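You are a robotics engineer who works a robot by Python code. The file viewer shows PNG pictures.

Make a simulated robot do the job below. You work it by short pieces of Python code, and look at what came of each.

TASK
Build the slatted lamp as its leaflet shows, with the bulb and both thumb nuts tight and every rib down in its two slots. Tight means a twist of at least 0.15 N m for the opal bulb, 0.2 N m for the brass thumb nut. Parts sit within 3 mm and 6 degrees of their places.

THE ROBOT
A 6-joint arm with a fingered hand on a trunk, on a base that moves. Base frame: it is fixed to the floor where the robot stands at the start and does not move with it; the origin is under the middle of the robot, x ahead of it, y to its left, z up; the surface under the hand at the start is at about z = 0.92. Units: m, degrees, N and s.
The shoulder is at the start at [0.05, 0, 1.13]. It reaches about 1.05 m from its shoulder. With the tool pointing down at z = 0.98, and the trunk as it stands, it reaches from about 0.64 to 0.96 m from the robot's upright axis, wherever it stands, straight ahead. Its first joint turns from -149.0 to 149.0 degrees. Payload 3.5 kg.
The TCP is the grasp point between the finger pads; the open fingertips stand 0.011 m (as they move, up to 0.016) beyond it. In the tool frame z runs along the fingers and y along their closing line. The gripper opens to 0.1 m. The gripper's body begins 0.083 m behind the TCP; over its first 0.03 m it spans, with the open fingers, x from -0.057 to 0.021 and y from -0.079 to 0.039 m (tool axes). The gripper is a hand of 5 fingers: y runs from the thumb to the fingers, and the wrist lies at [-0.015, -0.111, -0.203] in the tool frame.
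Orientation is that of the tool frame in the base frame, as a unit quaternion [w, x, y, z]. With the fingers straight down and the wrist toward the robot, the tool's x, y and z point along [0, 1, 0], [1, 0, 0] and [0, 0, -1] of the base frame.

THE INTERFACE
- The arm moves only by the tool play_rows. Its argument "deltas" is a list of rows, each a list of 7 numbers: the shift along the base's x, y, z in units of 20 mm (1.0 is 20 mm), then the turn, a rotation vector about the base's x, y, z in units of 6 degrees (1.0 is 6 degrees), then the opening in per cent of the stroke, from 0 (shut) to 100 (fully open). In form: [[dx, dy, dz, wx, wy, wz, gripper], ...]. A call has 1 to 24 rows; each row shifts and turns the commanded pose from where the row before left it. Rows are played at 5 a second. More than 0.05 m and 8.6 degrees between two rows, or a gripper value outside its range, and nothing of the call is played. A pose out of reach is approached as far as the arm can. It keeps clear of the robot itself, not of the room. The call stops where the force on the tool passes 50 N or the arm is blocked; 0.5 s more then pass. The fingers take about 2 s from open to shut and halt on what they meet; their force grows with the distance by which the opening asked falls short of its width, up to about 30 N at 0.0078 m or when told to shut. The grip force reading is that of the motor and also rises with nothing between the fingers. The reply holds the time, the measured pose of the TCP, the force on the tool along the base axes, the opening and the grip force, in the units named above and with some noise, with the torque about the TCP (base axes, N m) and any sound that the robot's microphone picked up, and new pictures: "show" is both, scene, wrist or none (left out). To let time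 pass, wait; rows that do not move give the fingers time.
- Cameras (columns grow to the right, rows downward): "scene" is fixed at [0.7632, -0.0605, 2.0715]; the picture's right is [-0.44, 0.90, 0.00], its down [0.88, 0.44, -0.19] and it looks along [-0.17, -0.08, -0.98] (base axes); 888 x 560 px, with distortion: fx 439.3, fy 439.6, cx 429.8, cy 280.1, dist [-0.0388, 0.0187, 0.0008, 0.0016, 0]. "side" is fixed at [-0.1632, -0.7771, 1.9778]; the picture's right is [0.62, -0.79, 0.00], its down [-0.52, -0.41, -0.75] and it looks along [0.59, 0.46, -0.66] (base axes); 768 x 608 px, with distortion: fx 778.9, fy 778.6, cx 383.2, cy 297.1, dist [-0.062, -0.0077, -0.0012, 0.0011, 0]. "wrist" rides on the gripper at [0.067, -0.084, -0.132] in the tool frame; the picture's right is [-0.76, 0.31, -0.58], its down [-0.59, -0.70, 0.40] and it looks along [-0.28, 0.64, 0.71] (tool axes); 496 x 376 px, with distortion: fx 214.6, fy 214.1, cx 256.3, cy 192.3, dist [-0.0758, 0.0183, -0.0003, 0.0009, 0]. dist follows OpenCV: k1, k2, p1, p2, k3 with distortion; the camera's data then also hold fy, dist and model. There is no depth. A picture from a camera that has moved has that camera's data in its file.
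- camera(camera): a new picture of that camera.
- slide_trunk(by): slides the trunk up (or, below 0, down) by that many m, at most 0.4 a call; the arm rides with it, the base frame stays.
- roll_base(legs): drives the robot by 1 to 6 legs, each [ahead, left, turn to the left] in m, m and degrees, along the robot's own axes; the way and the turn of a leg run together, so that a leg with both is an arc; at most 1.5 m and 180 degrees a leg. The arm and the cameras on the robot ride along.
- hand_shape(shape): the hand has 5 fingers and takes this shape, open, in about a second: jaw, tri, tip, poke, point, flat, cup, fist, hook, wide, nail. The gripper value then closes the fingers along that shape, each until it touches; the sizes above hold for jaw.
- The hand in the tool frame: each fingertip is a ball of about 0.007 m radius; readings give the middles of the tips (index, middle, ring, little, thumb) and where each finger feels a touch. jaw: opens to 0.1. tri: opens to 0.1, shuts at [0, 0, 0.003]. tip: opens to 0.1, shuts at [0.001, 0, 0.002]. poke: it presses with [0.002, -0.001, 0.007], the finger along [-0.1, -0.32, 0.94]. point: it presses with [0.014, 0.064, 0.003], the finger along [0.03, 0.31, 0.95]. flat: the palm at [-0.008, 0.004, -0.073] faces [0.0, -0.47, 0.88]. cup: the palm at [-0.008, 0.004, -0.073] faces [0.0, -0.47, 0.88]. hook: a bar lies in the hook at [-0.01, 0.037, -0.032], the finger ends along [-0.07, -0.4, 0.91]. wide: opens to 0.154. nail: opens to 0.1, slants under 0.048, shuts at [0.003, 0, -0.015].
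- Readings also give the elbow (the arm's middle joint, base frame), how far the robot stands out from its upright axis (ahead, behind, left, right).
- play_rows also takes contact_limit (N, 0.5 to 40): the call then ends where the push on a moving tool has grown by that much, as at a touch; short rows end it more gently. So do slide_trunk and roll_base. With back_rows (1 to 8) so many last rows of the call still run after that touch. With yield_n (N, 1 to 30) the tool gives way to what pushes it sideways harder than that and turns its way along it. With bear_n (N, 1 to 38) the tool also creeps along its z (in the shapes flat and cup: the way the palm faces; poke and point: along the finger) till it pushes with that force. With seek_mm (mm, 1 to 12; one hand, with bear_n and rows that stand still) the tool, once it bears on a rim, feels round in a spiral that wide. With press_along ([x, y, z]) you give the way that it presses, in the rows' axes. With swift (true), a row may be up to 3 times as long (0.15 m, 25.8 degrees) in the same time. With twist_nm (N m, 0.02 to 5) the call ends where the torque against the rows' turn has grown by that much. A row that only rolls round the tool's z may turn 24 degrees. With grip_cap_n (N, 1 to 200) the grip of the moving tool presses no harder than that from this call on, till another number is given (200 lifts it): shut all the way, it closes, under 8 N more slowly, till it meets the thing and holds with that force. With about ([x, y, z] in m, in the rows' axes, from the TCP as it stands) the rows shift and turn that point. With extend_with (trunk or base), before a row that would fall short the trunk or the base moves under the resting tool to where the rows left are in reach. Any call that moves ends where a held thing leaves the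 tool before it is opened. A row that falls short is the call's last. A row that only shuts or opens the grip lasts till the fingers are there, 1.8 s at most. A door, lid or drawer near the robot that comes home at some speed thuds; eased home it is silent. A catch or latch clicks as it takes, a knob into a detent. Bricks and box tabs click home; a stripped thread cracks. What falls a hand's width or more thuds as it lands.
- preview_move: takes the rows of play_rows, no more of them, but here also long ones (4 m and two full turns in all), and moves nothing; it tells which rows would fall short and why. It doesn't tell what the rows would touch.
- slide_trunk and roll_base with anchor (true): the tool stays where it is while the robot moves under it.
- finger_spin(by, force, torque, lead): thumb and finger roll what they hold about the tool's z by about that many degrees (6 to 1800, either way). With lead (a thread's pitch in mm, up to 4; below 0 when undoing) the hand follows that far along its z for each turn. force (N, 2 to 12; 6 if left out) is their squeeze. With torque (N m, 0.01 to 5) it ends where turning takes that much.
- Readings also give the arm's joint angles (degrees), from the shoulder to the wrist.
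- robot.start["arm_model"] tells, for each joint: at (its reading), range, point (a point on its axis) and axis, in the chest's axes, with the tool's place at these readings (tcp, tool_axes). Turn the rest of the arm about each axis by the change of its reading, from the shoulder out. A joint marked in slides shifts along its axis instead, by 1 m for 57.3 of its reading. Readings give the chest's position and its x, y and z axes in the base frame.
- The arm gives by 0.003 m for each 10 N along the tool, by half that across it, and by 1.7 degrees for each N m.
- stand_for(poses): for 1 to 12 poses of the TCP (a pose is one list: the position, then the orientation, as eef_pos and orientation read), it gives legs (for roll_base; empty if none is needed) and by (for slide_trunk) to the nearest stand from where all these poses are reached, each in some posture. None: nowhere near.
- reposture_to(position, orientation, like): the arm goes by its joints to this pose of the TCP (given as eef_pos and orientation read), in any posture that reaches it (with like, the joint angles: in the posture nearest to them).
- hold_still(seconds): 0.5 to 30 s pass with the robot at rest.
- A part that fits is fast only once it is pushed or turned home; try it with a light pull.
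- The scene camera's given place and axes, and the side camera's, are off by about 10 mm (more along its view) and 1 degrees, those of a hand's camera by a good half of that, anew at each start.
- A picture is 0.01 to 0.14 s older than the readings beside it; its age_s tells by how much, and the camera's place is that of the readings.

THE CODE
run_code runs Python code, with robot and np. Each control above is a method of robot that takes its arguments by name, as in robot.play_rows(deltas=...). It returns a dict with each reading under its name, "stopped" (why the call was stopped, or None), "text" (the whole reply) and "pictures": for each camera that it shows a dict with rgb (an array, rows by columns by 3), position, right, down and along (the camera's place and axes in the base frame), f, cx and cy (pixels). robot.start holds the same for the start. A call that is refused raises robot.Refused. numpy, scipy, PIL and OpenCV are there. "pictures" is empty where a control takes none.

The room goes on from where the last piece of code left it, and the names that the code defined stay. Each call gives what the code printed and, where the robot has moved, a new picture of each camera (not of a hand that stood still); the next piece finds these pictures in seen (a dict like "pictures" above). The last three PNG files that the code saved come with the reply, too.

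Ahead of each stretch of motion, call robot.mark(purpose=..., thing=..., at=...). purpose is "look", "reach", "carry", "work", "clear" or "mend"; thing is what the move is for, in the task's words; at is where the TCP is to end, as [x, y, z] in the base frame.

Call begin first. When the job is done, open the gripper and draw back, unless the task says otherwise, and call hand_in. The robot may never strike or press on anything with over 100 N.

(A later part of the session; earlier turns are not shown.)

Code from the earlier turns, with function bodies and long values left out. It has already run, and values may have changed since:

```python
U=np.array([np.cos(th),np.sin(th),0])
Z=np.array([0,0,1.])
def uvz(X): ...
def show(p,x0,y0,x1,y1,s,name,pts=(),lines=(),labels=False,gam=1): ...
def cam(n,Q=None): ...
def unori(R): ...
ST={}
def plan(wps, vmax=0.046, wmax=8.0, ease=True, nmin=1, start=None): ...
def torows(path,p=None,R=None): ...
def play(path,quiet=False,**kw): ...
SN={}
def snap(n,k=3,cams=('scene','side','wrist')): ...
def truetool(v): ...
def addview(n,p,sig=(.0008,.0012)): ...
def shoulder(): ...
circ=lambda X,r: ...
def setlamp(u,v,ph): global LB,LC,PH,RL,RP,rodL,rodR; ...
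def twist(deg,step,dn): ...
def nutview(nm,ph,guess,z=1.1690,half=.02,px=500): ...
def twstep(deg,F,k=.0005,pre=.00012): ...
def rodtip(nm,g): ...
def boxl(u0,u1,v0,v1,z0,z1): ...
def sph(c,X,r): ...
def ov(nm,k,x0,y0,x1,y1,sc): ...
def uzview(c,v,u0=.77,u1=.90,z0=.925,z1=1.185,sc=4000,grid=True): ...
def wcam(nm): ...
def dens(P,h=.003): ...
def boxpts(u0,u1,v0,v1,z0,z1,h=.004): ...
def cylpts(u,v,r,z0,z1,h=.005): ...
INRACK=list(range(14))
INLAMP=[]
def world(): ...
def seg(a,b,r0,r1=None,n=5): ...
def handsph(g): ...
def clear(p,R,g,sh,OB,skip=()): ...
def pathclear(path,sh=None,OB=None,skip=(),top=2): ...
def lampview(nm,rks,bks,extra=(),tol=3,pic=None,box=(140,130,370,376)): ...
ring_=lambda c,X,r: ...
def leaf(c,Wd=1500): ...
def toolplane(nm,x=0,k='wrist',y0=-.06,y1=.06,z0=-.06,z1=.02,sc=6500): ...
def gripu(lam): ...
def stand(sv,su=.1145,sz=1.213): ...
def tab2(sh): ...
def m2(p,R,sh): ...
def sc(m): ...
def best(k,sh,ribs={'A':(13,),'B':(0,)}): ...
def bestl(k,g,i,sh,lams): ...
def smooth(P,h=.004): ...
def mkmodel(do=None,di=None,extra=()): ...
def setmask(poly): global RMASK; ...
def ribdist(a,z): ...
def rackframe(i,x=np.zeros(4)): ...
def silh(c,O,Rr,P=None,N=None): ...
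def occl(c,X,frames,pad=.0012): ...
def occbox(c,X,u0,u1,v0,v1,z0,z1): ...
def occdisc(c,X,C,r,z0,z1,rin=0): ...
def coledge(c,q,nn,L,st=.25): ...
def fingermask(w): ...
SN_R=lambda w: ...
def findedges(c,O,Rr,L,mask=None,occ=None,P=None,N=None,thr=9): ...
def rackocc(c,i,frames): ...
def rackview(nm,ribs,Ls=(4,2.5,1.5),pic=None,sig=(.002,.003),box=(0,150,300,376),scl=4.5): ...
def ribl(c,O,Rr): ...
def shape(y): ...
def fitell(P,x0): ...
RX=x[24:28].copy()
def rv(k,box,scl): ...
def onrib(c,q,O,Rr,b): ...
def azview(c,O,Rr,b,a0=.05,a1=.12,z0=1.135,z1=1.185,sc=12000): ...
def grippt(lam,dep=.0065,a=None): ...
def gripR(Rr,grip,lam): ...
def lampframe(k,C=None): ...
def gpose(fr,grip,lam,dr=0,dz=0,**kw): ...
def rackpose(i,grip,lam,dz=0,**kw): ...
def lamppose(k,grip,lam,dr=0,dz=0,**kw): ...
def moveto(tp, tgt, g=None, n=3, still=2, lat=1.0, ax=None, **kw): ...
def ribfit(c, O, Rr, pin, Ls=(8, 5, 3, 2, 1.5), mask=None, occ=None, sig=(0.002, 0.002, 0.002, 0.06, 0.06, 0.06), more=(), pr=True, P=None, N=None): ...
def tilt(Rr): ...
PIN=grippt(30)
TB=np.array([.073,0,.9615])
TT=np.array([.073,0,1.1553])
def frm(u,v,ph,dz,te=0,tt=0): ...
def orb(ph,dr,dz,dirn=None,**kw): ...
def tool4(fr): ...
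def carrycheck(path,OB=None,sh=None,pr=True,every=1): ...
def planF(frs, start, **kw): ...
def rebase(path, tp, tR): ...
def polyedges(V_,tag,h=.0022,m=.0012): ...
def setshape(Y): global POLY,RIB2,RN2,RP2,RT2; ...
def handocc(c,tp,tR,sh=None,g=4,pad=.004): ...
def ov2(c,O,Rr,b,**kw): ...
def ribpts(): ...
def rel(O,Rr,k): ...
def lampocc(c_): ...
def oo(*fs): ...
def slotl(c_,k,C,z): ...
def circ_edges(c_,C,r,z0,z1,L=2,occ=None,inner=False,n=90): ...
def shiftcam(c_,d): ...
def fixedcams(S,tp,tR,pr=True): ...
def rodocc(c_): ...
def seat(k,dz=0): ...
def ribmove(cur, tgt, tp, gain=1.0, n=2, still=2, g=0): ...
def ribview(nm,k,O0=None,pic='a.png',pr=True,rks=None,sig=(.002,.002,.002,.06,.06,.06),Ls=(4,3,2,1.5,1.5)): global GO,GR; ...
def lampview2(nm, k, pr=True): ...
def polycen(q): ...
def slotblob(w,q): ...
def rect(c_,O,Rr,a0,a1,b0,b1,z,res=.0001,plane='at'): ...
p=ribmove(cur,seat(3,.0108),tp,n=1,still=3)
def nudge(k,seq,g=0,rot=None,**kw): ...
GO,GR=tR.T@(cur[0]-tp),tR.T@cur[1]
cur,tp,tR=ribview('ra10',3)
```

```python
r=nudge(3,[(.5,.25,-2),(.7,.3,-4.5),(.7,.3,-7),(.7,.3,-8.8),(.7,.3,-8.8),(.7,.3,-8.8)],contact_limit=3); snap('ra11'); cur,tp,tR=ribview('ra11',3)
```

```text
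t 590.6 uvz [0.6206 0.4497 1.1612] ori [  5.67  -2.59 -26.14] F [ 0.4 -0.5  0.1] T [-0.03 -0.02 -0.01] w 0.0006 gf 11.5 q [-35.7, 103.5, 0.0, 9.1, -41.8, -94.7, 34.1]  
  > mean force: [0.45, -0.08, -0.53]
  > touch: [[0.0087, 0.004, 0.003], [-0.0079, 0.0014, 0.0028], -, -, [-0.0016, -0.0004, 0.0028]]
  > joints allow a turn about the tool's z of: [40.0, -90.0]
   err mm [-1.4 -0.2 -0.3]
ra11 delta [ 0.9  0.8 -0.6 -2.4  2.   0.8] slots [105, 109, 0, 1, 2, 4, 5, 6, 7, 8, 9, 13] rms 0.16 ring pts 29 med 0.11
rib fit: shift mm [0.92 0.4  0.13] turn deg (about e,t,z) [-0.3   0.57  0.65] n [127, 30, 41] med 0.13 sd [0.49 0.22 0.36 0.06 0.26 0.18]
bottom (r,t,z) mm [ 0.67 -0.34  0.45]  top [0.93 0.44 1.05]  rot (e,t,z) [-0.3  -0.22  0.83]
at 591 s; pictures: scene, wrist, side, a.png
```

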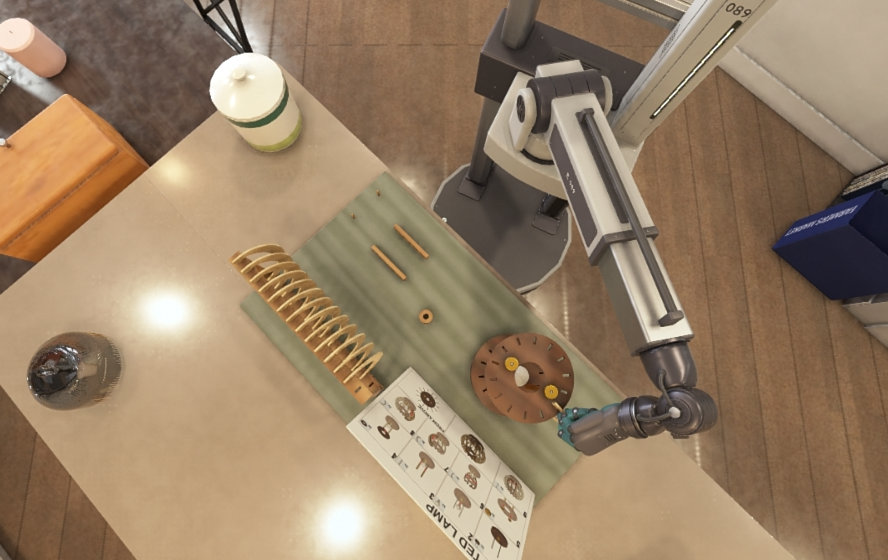

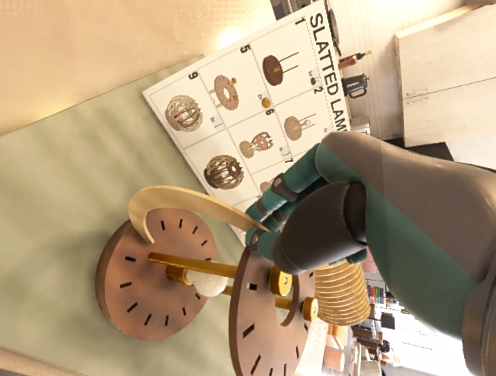

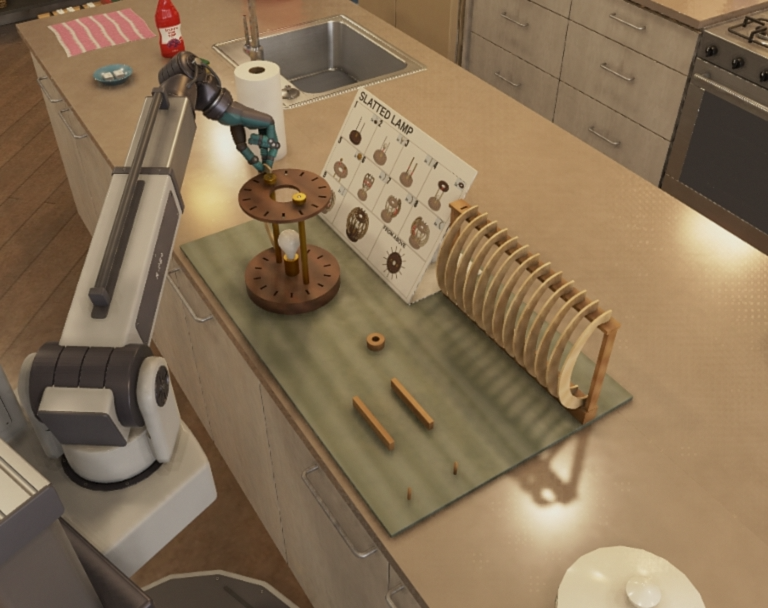

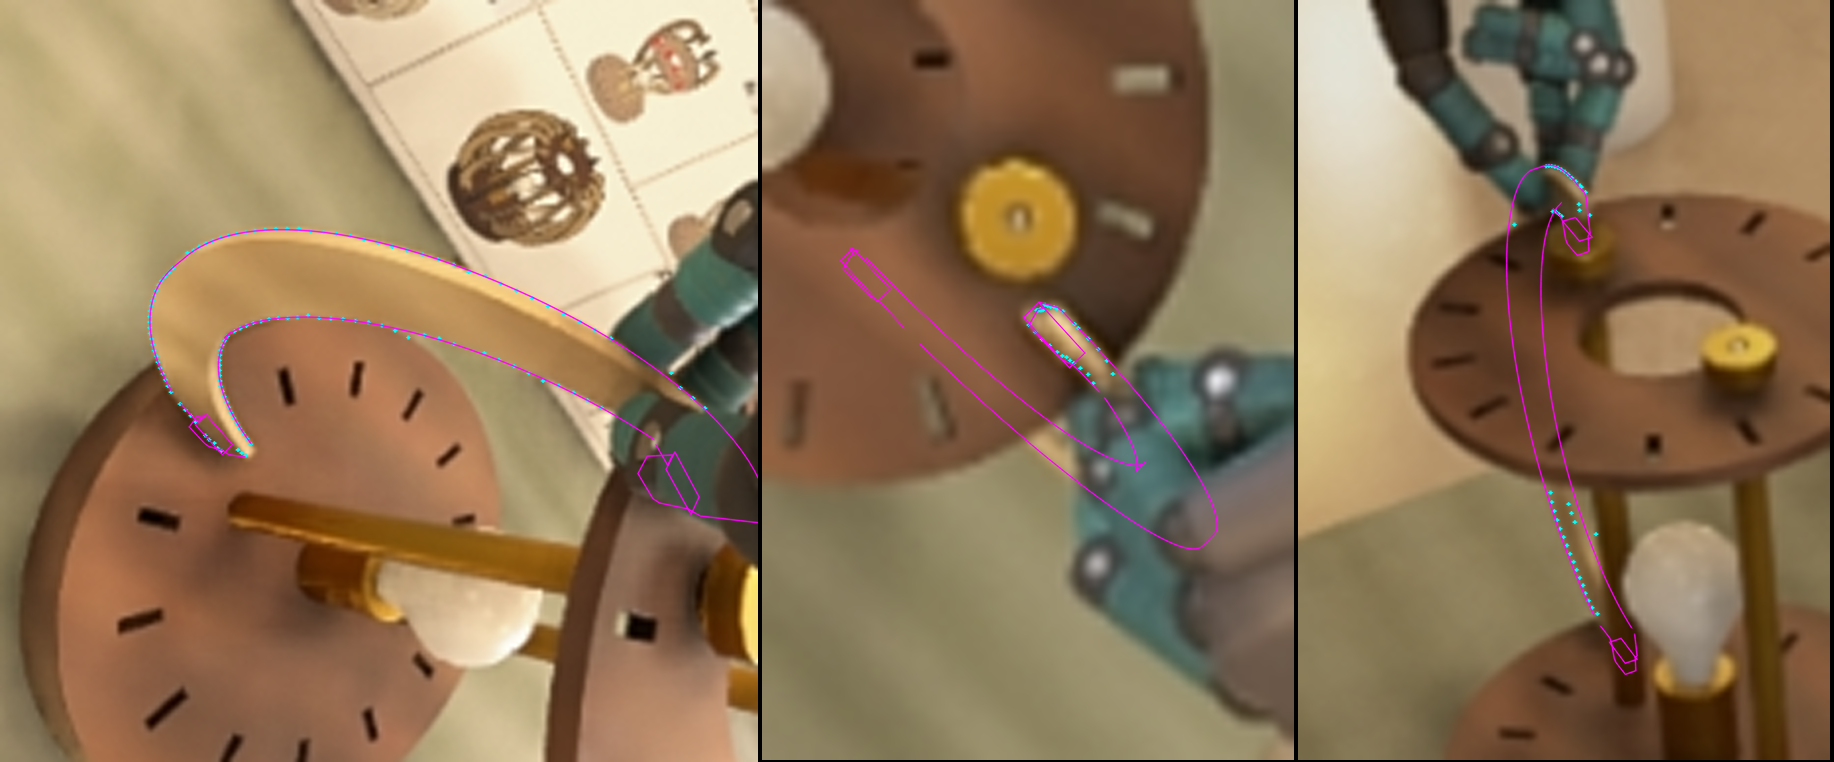

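```python
robot.mark(purpose='work',thing='rib',at=[float(a) for a in ST['cp']-Z*.0012])
r=nudge(3,[(0,0,-.8),(0,0,-1.5),(0,0,-1.5),(0,0,-1.5),(0,0,-1.5)]); snap('ra12'); cur,tp,tR=ribview('ra12',3,pic=None)
```

```text
t 591.8 uvz [0.6221 0.4491 1.1604] ori [  5.67  -2.59 -26.14] F [-0.1  1.2  2.4] T [ 0.02 -0.02  0.  ] w 0.0007 gf 12.0 q [-35.7, 103.4, 0.0, 9.1, -41.8, -94.6, 34.1]  
  > mean force: [1.17, 0.22, 2.7]
  > touch: [[0.0085, 0.004, 0.0028], [-0.0097, 0.0018, 0.0026], -, -, [-0.0002, -0.0005, 0.003]]
  > joints allow a turn about the tool's z of: [40.0, -90.0]
   err mm [ 0.1 -0.8  0.4]
ra12 delta [-0.4  0.7  0.1 -1.8  2.3  0.1] slots [105, 109, 0, 1, 2, 4, 5, 6, 7, 8, 9, 13] rms 0.15 ring pts 29 med 0.10
rib fit: shift mm [-0.22  0.18  0.6 ] turn deg (about e,t,z) [-0.21  0.16  0.59] n [122, 26, 40] med 0.10 sd [0.48 0.22 0.39 0.06 0.26 0.18]
bottom (r,t,z) mm [ 1.03 -0.33  0.05]  top [-0.14  0.18  0.64]  rot (e,t,z) [-0.22 -0.65  0.77]
at 592 s; pictures: scene, wrist, side
```

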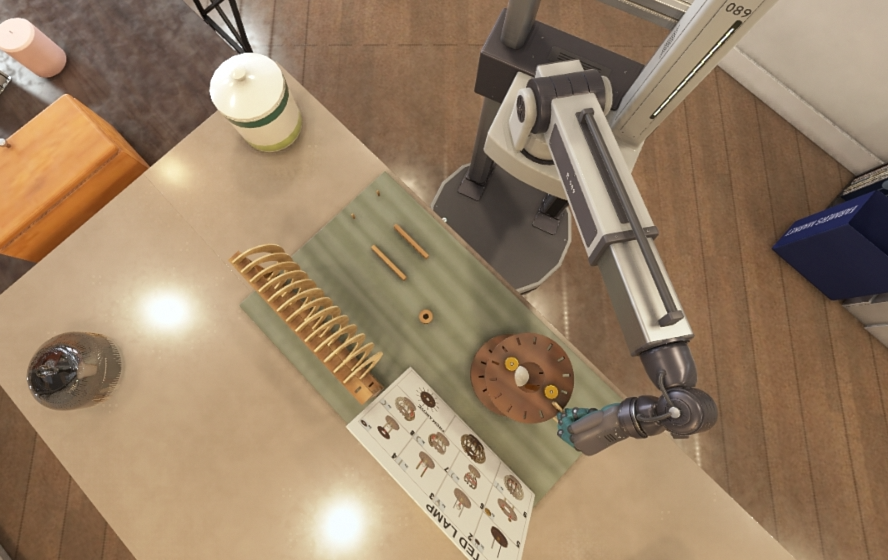

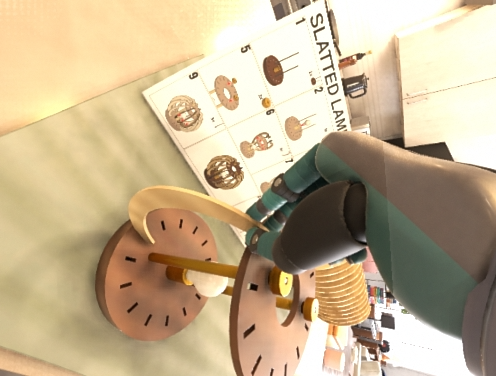

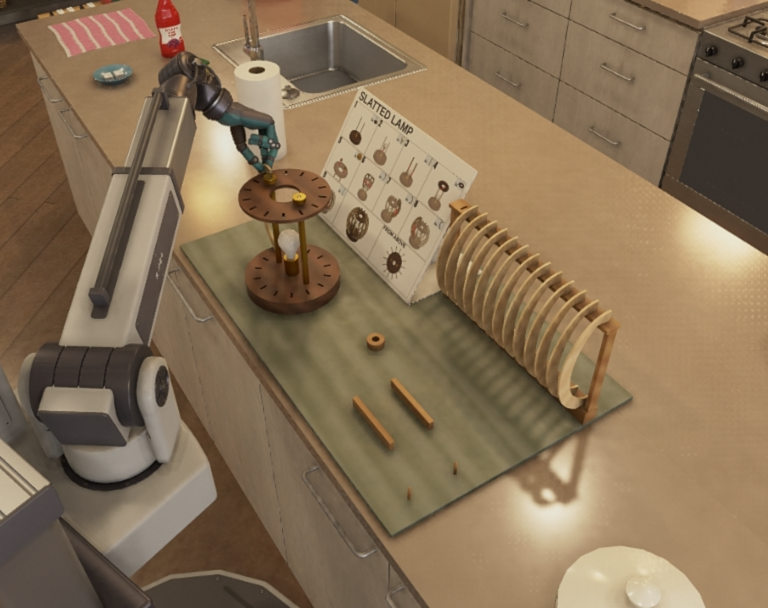

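```python
print(GR.round(3)); pin3=np.array([PIN[0],0,PIN[1]]); print('pin in tool',(GO+GR@pin3).round(4))
NT=-GR[:,1].copy(); print('plane normal in tool',NT.round(3)); NT=np.array([-.16,.986,.035]); NT/=np.linalg.norm(NT)
def natR(nt):
    y=nt; z=np.array([0,0,1.])-y*y[2]; z/=np.linalg.norm(z); return np.array([np.cross(y,z),y,z]).T
def gpose2(fr,grip,lam,dr=0,dz=0,nt=None,**kw):
    O,Rr=fr; g=grippt(lam,**kw); R=gripR(Rr,grip,lam)@natR(NT if nt is None else nt).T; return O+Rr@[g[0]+dr,0,g[1]+dz]-R@[0,0,.003],R
sh=shoulder(); print(uvz(sh))
for k,g,i,lams in((2,'A',12,range(0,41,5)),(1,'A',11,range(-10,31,5)),(1,'B',0,range(-35,1,5)),(0,'B',1,range(-35,1,5))):
    for l in lams:
        print(k,g,l,grippt(l).round(4),'lamp',np.min([m2(*gpose2(lampframe(k),g,l,dr,dz),sh) for dr,dz in((0,0),(0,.018),(.012,.02))],0).round(),'rack',np.min([m2(*gpose2(rackframe(i,RX),g,l,0,dz),sh) for dz in(0,.02)],0).round(),np.round(unori(gpose2(lampframe(k),g,l)[1])))
```

```text
[[ 0.88   0.144 -0.452]
 [ 0.139 -0.989 -0.043]
 [-0.454 -0.025 -0.891]]
pin in tool [-0.0005  0.0016  0.0027]
plane normal in tool [-0.144  0.989  0.025]
[0.1571 0.0107 1.2065]
2 A 0 [0.0787 1.1663] lamp [ 24. 123.] rack [-18.  49.] [-20.   2.  -0.]
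2 A 5 [0.0787 1.1663] lamp [ 20. 140.] rack [-13.  66.] [-20.   1.  -5.]
2 A 10 [0.0787 1.1663] lamp [ 17. 157.] rack [-7. 83.] [-20.   0. -10.]
2 A 15 [0.0825 1.1656] lamp [ 13. 137.] rack [ -1. 104.] [-20.  -0. -15.]
2 A 20 [0.0877 1.1642] lamp [ 10. 117.] rack [  6. 127.] [-19.  -1. -20.]
2 A 25 [0.0929 1.1621] lamp [ 7. 97.] rack [ 14. 151.] [-19.  -2. -25.]
2 A 30 [0.0981 1.1593] lamp [ 4. 77.] rack [ 22. 152.] [-19.  -3. -30.]
2 A 35 [0.1032 1.1558] lamp [ 2. 59.] rack [ 31. 129.] [-18.  -4. -35.]
2 A 40 [0.1082 1.1515] lamp [-1. 41.] rack [ 34. 106.] [-17.  -6. -40.]
1 A -10 [0.0787 1.1663] lamp [ 18. 137.] rack [-28.  16.] [-46.   4.  10.]
1 A -5 [0.0787 1.1663] lamp [ 14. 154.] rack [-24.  32.] [-46.   3.   5.]
1 A 0 [0.0787 1.1663] lamp [ 11. 143.] rack [-19.  48.] [-46.   2.  -0.]
1 A 5 [0.0787 1.1663] lamp [  7. 125.] rack [-13.  64.] [-46.   1.  -5.]
1 A 10 [0.0787 1.1663] lamp [  4. 108.] rack [-7. 82.] [-46.   0. -10.]
1 A 15 [0.0825 1.1656] lamp [ 1. 88.] rack [ -0. 103.] [-45.  -0. -15.]
1 A 20 [0.0877 1.1642] lamp [-3. 67.] rack [  7. 126.] [-45.  -1. -20.]
1 A 25 [0.0929 1.1621] lamp [-6. 47.] rack [ 15. 149.] [-45.  -2. -25.]
1 A 30 [0.0981 1.1593] lamp [-8. 28.] rack [ 23. 153.] [-44.  -3. -30.]
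1 B -35 [0.0787 1.1663] lamp [ 28. 108.] rack [  2. -12.] [136.  -4. -35.]
1 B -30 [0.0787 1.1663] lamp [ 24. 126.] rack [4. 2.] [136.  -3. -30.]
1 B -25 [0.0787 1.1663] lamp [ 15. 143.] rack [ 8. 17.] [135.  -2. -25.]
1 B -20 [0.0787 1.1663] lamp [  7. 153.] rack [11. 33.] [135.  -1. -20.]
1 B -15 [0.0787 1.1663] lamp [ -1. 136.] rack [14. 50.] [135.  -0. -15.]
1 B -10 [0.0787 1.1663] lamp [ -7. 119.] rack [18. 66.] [134.   0. -10.]
1 B -5 [0.0787 1.1663] lamp [-14. 102.] rack [21. 83.] [134.   1.  -5.]
1 B 0 [0.0787 1.1663] lamp [-20.  85.] rack [ 25. 101.] [134.   2.  -0.]
0 B -35 [0.0787 1.1663] lamp [20. 59.] rack [ 0. -8.] [111.  -4. -35.]
0 B -30 [0.0787 1.1663] lamp [14. 76.] rack [3. 6.] [110.  -3. -30.]
0 B -25 [0.0787 1.1663] lamp [ 8. 94.] rack [ 6. 22.] [109.  -2. -25.]
0 B -20 [0.0787 1.1663] lamp [  3. 111.] rack [ 9. 37.] [109.  -1. -20.]
0 B -15 [0.0787 1.1663] lamp [ -2. 128.] rack [13. 54.] [109.  -0. -15.]
0 B -10 [0.0787 1.1663] lamp [ -7. 145.] rack [16. 71.] [109.   0. -10.]
0 B -5 [0.0787 1.1663] lamp [-11. 153.] rack [20. 88.] [109.   1.  -5.]
0 B 0 [0.0787 1.1663] lamp [-14. 137.] rack [ 24. 105.] [108.   2.  -0.]
at 592 s; pictures: none, as the robot has not moved
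```

```python
INLAMP.append(3); print(INLAMP,INRACK)
NT=np.array([-.15,.988,.03]); NT/=np.linalg.norm(NT)
lam=22; i=12; PIN=grippt(lam); pg,Rg=gpose2(rackframe(i,RX),'A',lam); ph_=pg-Rg[:,2]*.032
c0,R0_=ST['cp'].copy(),ST['cR'].copy(); p1=c0-R0_[:,2]*.03+Z*.005
o1=unori(R0_); o2=unori(Rg); print(o1,o2,uvz(ph_))
path=[(c0+Z*.0008,R0_,14)]+plan([(uvz(p1),o1,14),((.70,.30,1.225),(45,-2,-22),12),(uvz(ph_+Z*.012-U*.012),o2,8),(uvz(ph_),o2,7)],start=(c0+Z*.0008,R0_,14))
pathclear(path)
def prev(path):
    out=robot.preview_move(deltas=torows(path[:24])); print(out['text'][:600])
prev(path)
```

```text
[3] [0, 1, 2, 3, 4, 5, 6, 7, 8, 9, 10, 11, 12]
[  5.6246  -2.668  -26.0004] [ 98.7746  -1.7752 -21.9958] [0.8409 0.0977 1.1959]
[0.622 0.45  1.161] [  6.  -3. -26.] L 0.637 m 20 [(3, 'index', 'lampribs'), (4, 'thumb', 'lamp')]
[0.622 0.461 1.184] [  6.  -3. -26.] L 0.651 m 19 [(13, 'index', 'lampribs'), (15, 'thumb', 'lampribs')]
[0.633 0.44  1.209] [ 11.  -3. -25.] L 0.634 m 22 [(26, 'thumb', 'lampribs'), (33, 'index', 'lampribs')]
[0.647 0.409 1.216] [ 19.  -2. -24.] L 0.605 m 27 [(36, 'thumb', 'lampribs'), (39, 'thumb', 'nuts')]
[0.661 0.378 1.22 ] [ 26.  -2. -23.] L 0.580 m 27 [(52, 'thumb', 'nuts'), (55, 'index', 'lamp')]
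[0.676 0.347 1.223] [ 33.  -2. -23.] L 0.561 m 23 [(58, 'thumb', 'nuts'), (58, 'index', 'lamp')]
[0.691 0.316 1.225] [ 41.  -2. -22.] L 0.547 m 19 [(60, 'index', 'lamp'), (61, 'thumb', 'lamp')]
[0.707 0.286 1.225] [ 48.  -2. -22.] L 0.540 m 17 [(65, 'thumb', 'lamp'), (65, 'index', 'lamp')]
[0.72  0.257 1.225] [ 56.  -2. -22.] L 0.538 m 17 [(77, 'index', 'lamp'), (80, 'thumb', 'lamp')]
[0.732 0.229 1.224] [ 64.  -2. -22.] L 0.541 m 17 [(95, 'index', 'lamp'), (102, 'thumb', 'lamp')]
[0.744 0.2   1.223] [ 71.  -2. -22.] L 0.549 m 11 [(115, 'index', 'lamp'), (127, 'thumb', 'lamp')]
[0.757 0.172 1.222] [ 79.  -2. -22.] L 0.564 m 4 [(106, 'thumb', 'ribs'), (110, 'index', 'rackframe')]
[0.772 0.144 1.22 ] [ 86.  -2. -22.] L 0.585 m 1 [(82, 'thumb', 'ribs'), (92, 'index', 'ribs')]
[0.792 0.116 1.216] [ 94.  -2. -22.] L 0.614 m 2 [(59, 'thumb', 'ribs'), (65, 'index', 'ribs')]
[0.829 0.098 1.208] [ 99.  -2. -22.] L 0.656 m 5 [(34, 'thumb', 'ribs'), (35, 'index', 'ribs')]
[0.841 0.098 1.196] [ 99.  -2. -22.] L 0.664 m 7 [(19, 'index', 'ribs'), (19, 'thumb', 'ribs')]
every row is in reach
fingertips at the last pose, as now bent (base frame): [[0.822, -0.172, 1.189], [0.838, -0.178, 1.196], [0.824, -0.199, 1.255], [0.83, -0.197, 1.265], [0.826, -0.189, 1.193]]
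at 592 s; pictures: scene, wrist, side
```

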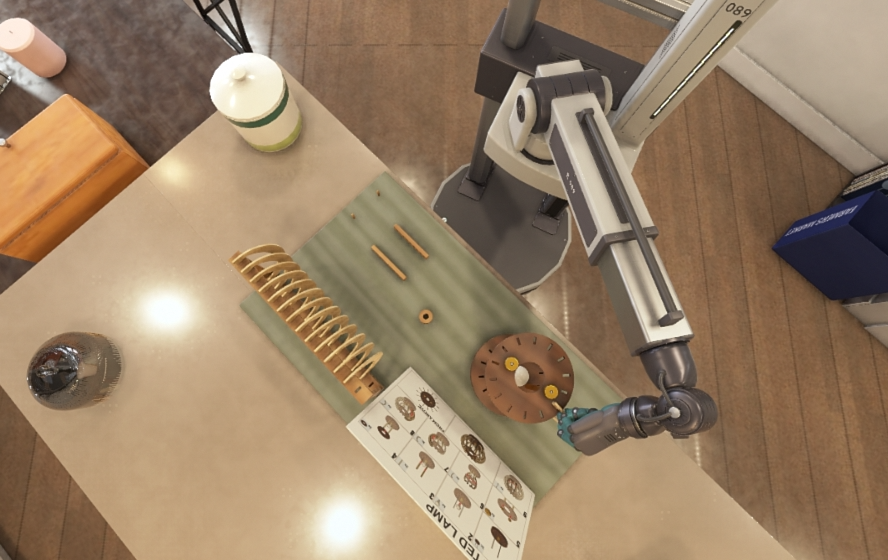

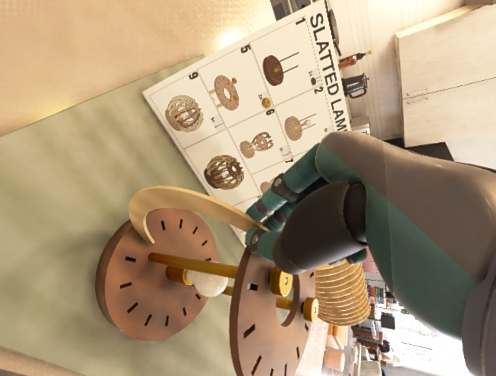

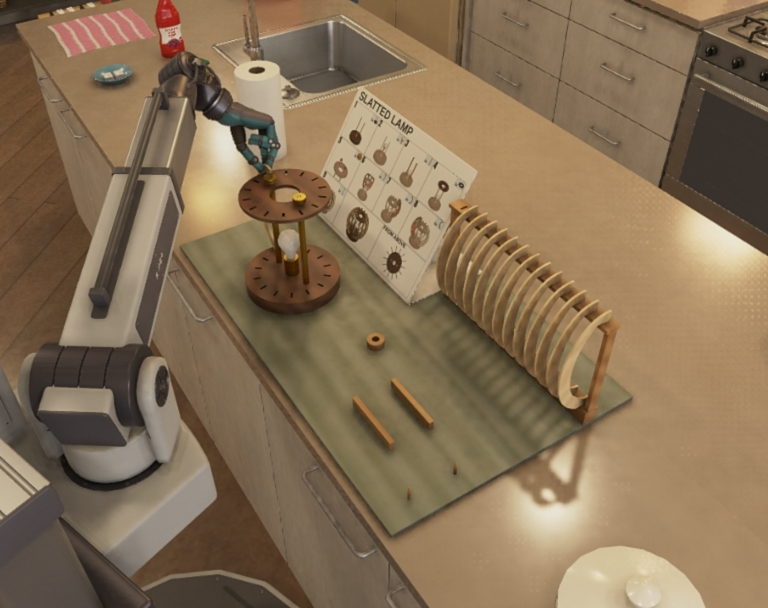

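```python
pa=[(c0,R0_,14)]; pb=plan([(uvz(p1),o1,14),((.725,.29,1.222),(45,-2,-26),12),(uvz(ph_+Z*.012-U*.010),(o2[0]-2,o2[1],-24),8),(uvz(ph_),o2,7)],start=(c0,R0_,14))
print(np.array([m2(p,R,shoulder()) for p,R,g in pb]).min(0),min(clear(p,R,g,shoulder(),world())[0] for p,R,g in pb))
robot.mark(purpose='clear',thing='rib',at=[float(a) for a in p1]); r=play(pa+pb[:1],quiet=True)
robot.mark(purpose='reach',thing='rib',at=[float(a) for a in pg]); r=play(pb[1:]+[pb[-1]]*2)
snap('rb1'); c,D=rackview('rb1',[9,10,11,12],pic='a.png'); tp,tR=truetool('rb1'); print(uvz(tp).round(4),unori(tR).round(1),(Rg.T@(pg-tp)*1e3).round(1))
```

```text
[ 5.8114 65.3029] (0.013437825518204688, 'index', 'lampribs')
t 597.3 uvz [0.8406 0.0974 1.1953] ori [ 98.47  -1.78 -22.41] F [-0.6  0.8  0. ] T [0.04 0.01 0.  ] w 0.0071 gf 0.1 q [21.3, 106.3, 0.0, 10.5, 38.6, -91.1, -101.7]  
  > mean force: [0.4, -0.04, -0.16]
  > joints allow a turn about the tool's z of: [230.0, -50.0]
   err mm [-0.3 -0.3 -0.6]
rb1 delta [ 0.4  0.4 -0.6 -0.6 -0.7 -0.6] n 504 med |res| 0.11
[0.8417 0.0977 1.1954] [ 98.5  -1.9 -22.4] [ 0.5  0.  31.3]
at 597 s; pictures: scene, wrist, side, a.png
```

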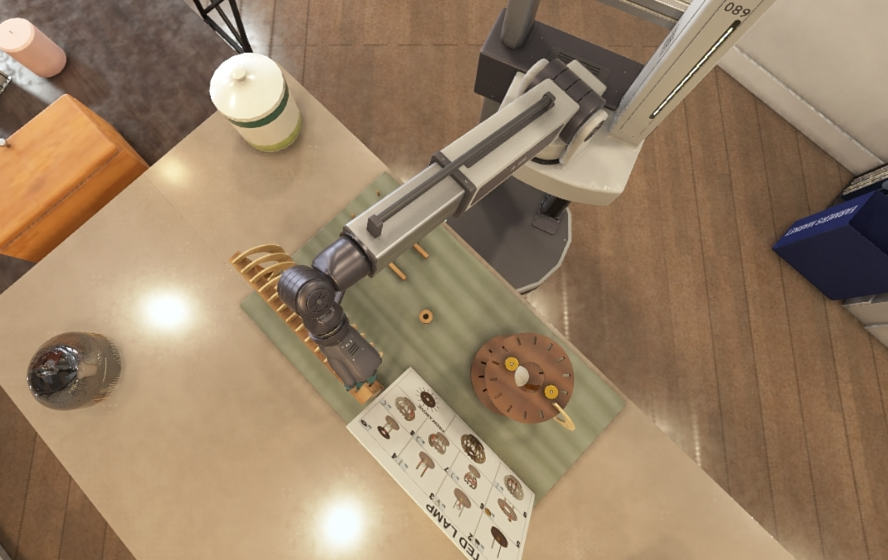

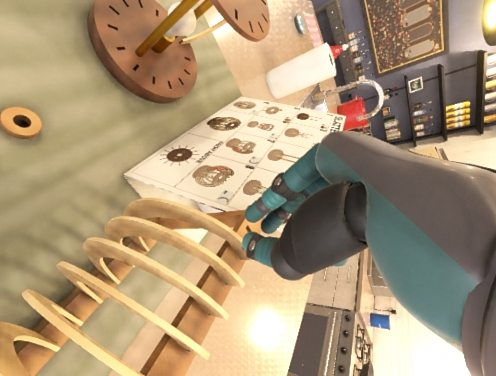

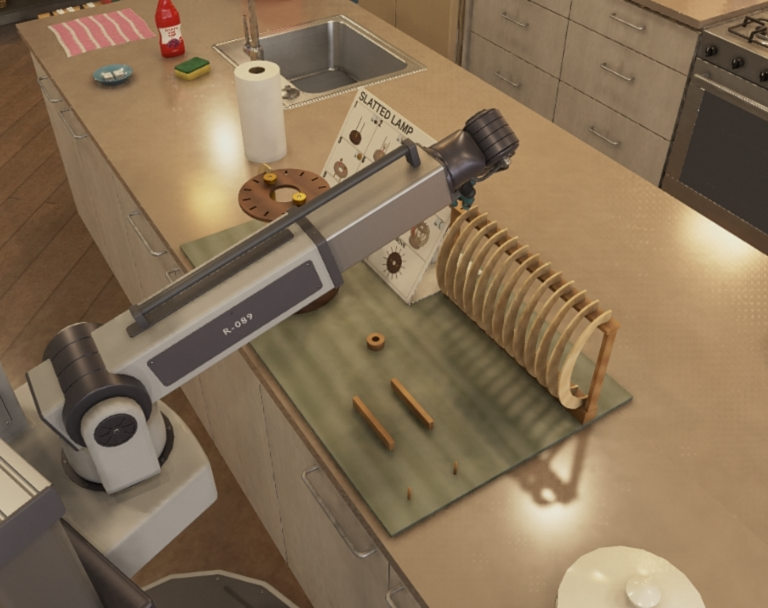

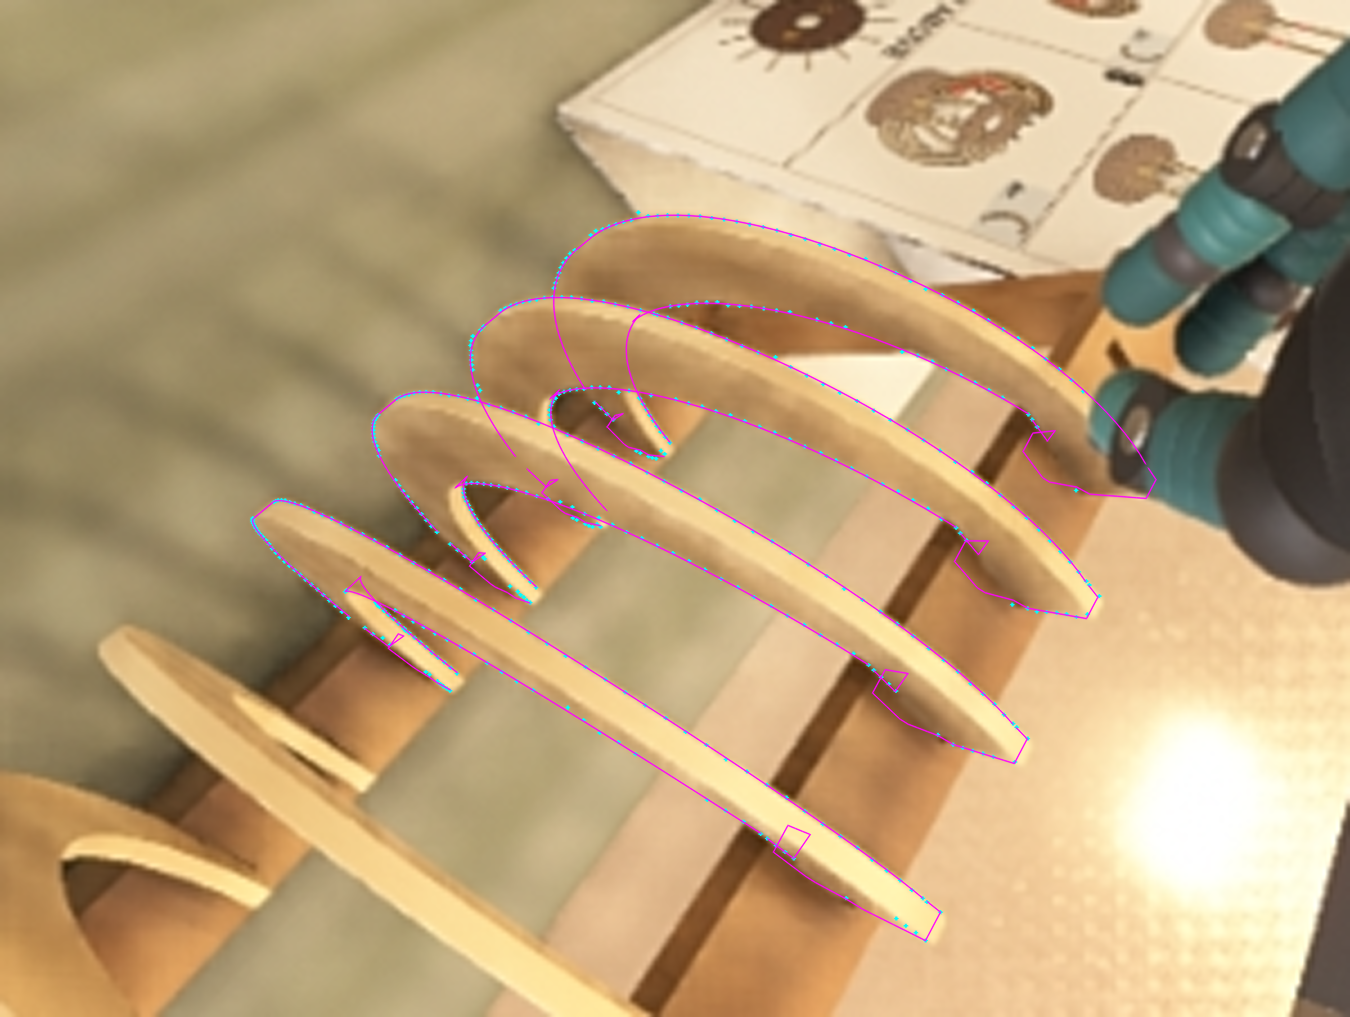

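```python
print([l for l in ST['r']['text'].split('\n') if 'tip' in l]); print({k:v for k,v in ST['r'].items() if 'tip' in k})
tgt=pg+Rg[:,1]*.0005
print(clear(tgt,Rg,10.5,shoulder(),world())[:5])
r=moveto(tp,tgt,g=10.5,n=3,still=2,lat=.5); snap('rb2',cams=('wrist',)); c,D=rackview('rb2',[9,10,11,12],pic='a.png',box=(100,150,330,376),scl=5); tp,tR=truetool('rb2'); print((Rg.T@(pg-tp)*1e3).round(1)); print({k:v for k,v in ST['r'].items() if 'tip' in k})
```

```text
['fingertips: [[0.0078, 0.0099, 0.003], [-0.0087, 0.011, 0.004], [-0.0246, -0.016, -0.0408], [-0.0325, -0.0166, -0.0493], [-0.0007, -0.0107, 0.0037]]']
{'fingertips': [[0.0078, 0.0099, 0.003], [-0.0087, 0.011, 0.004], [-0.0246, -0.016, -0.0408], [-0.0325, -0.0166, -0.0493], [-0.0007, -0.0107, 0.0037]]}
[(0.0010008418540354783, 'thumb', 'ribs'), (0.0021956964665845414, 'index', 'rackframe'), (0.002868706958498714, 'thumb', 'rackframe'), (0.0037477223906260742, 'index', 'ribs'), (0.021600344708907624, 'curled', 'ribs')]
t 598.4 uvz [0.8511 0.0995 1.1659] ori [ 98.48  -1.79 -22.28] F [-0.8 -0.7  0.1] T [0.01 0.   0.02] w 0.0099 gf 0.1 q [21.2, 103.6, 0.0, 10.6, 38.5, -89.0, -103.3]  
  > mean force: [0.19, -0.3, -0.28]
  > joints allow a turn about the tool's z of: [240.0, -60.0]
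   err mm [-1.   0.6 -0.8]
rb2 delta [ 1.5 -0.2  0.9 -0.6  1.4 -0.3] n 474 med |res| 0.14
[-0.2 -0.8 -0.4]
{'fingertips': [[0.0077, 0.0115, 0.0034], [-0.009, 0.0122, 0.0042], [-0.0246, -0.016, -0.0408], [-0.0325, -0.0166, -0.0493], [-0.0008, -0.0124, 0.0025]]}
at 598 s; pictures: scene, wrist, side, a.png
```

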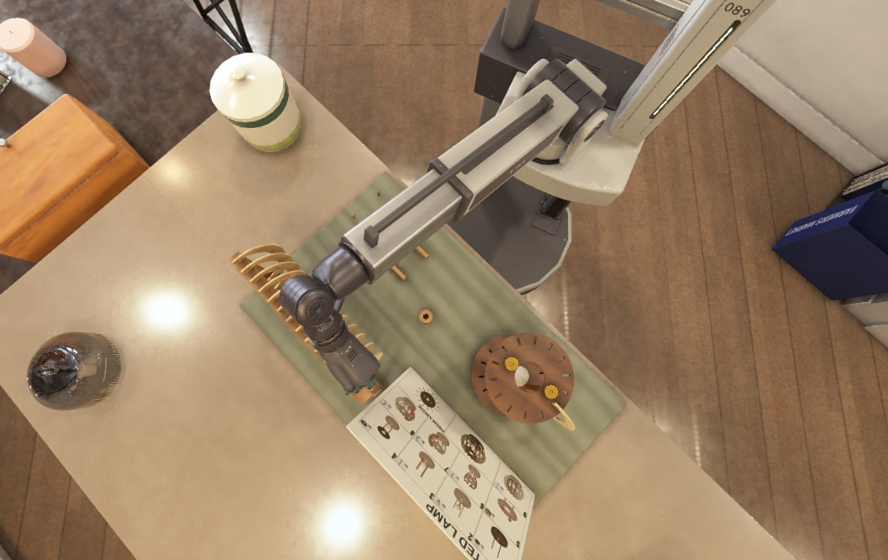

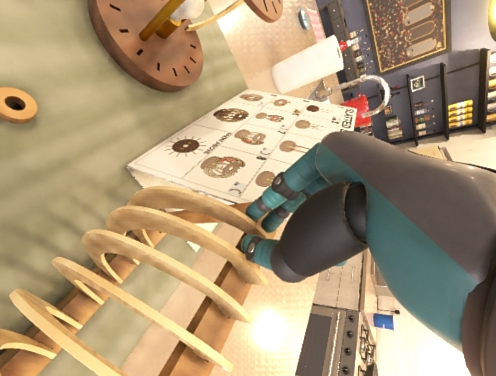

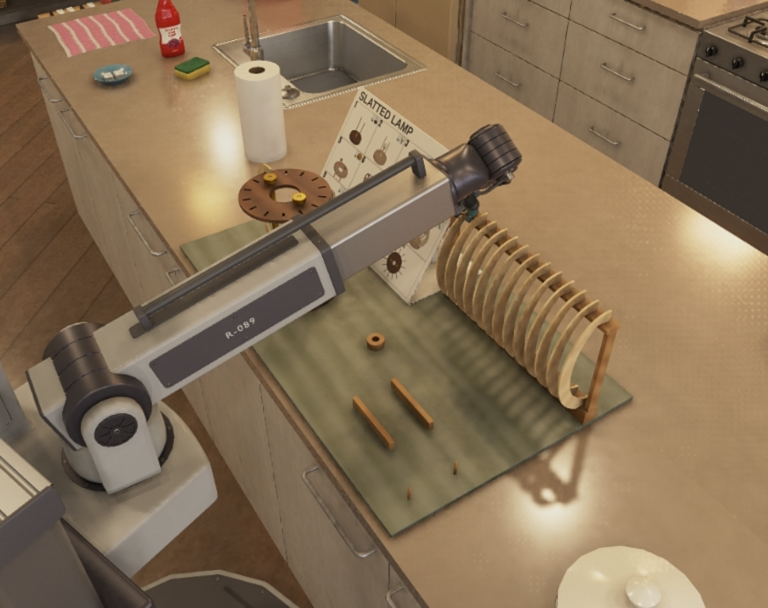

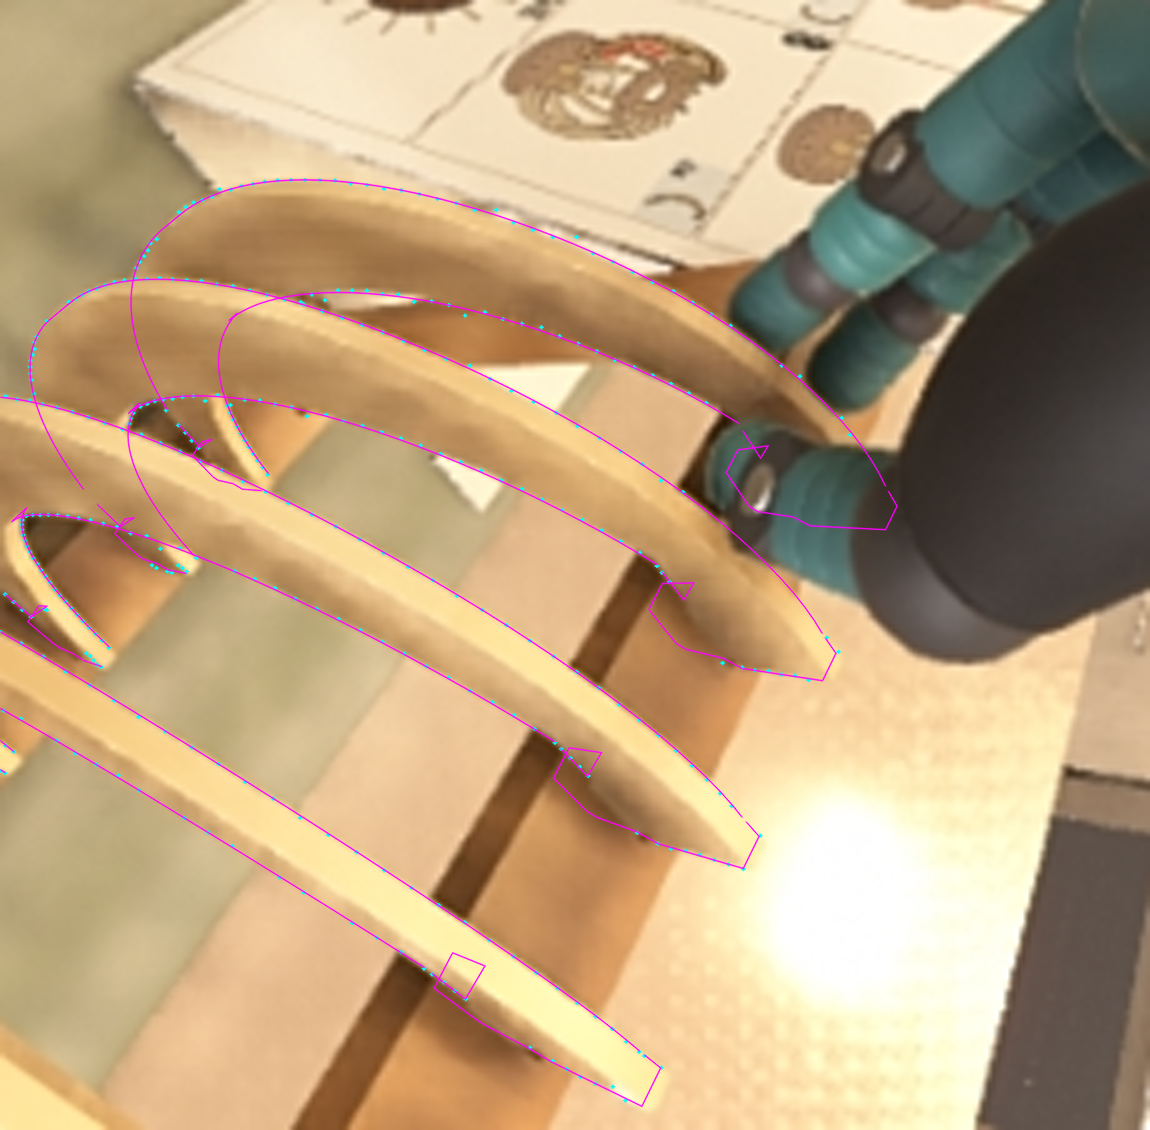

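```python
def inhand(nm,i,ribs,pic='a.png',Ls=(10,6,4,3,2,1.5),sig=(.0015,.001,.0015,.06,.06,.06)):
    global GO,GR
    S=SN[nm]; w=S['wrist']; held=None
    if ribs: c,D=rackview(nm,ribs)
    else: addview(nm,w); c=cam(nm)
    tp,tR=truetool(nm); O0,R0=tp+tR@GO,tR@GR; fr={j:rackframe(j,RX) for j in INRACK}
    O,Rr,DD=ribfit(c,O0,R0,PIN,Ls=Ls,sig=sig,mask=fingermask(w),occ=rackocc(c,-1,fr)); GO,GR=tR.T@(O-tp),tR.T@Rr
    print('normal',GR[:,1].round(3),'pin in tool',((GO+GR@[PIN[0],0,PIN[1]])*1e3).round(1),'top tab',uvz(O+Rr@TT).round(4),'bottom',uvz(O+Rr@TB).round(4))
    if pic: show(w,60,100,340,376,3.6,pic,lines=ribl(c,O,Rr),pts=DD[0][2])
    return (O,Rr),tp,tR
def grasp(i,tp,tR,dy=-.0012,lift=.022):
    global GO,GR
    O,Rr=rackframe(i,RX); tp2=tp+tR[:,1]*dy; GO,GR=tR.T@(O-tp2),tR.T@Rr
    c0=ST['cp']+tR[:,1]*dy; R=ST['cR'].copy(); r=play([(c0,R,0)]*3,grip_cap_n=12)
    if not all(t is not None for t in np.array(r.get('touch',[1]*5),dtype=object)[[0,4]]): print('NO TOUCH'); return r
    robot.mark(purpose='carry',thing='rib',at=[float(a) for a in DEST])
    r=play([(c0+Z*d,R,0) for d in(.004,.012,lift,lift,lift)]); INRACK.remove(i); return r
print(ST['r'].keys())
DEST=gpose2(lampframe(2),'A',lam)[0]
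O,Rr=rackframe(12,RX); dy=-.0012; GO,GR=tR.T@(O-tp-tR[:,1]*dy),tR.T@Rr; c0=ST['cp']+tR[:,1]*dy; R=ST['cR'].copy(); r=play([(c0,R,0)]*3,grip_cap_n=12); print(r['touch'])
```

```text
dict_keys(['stopped', 'text', 'time', 'eef_pos', 'orientation', 'contact_force', 'mean force', 'ft_torque', 'width', 'grip_force', 'shape', 'fingertips', 'joint angles', 'elbow', "joints allow a turn about the tool's z of", 'trunk travel left (down, up)', 'robot x, y, heading', 'stands out', 'chest position', 'chest axes', 'pictures'])
t 599.5 uvz [0.8519 0.0984 1.1649] ori [ 98.49  -1.9  -22.42] F [-0.4 -0.6 -0.2] T [ 0.05 -0.   -0.06] w 0.0056 gf 11.9 q [21.3, 103.6, 0.0, 10.6, 38.5, -89.0, -103.3]  
  > mean force: [0.06, -0.3, -0.08]
  > touch: [[0.0092, 0.0046, 0.0018], [-0.0088, 0.0006, 0.0029], -, -, [0.0009, -0.0022, 0.0022]]
  > joints allow a turn about the tool's z of: [240.0, -60.0]
   err mm [-0.4  0.7 -1.9]
[[0.0092, 0.0046, 0.0018], [-0.0088, 0.0006, 0.0029], None, None, [0.0009, -0.0022, 0.0022]]
at 599 s; pictures: scene, wrist, side
```

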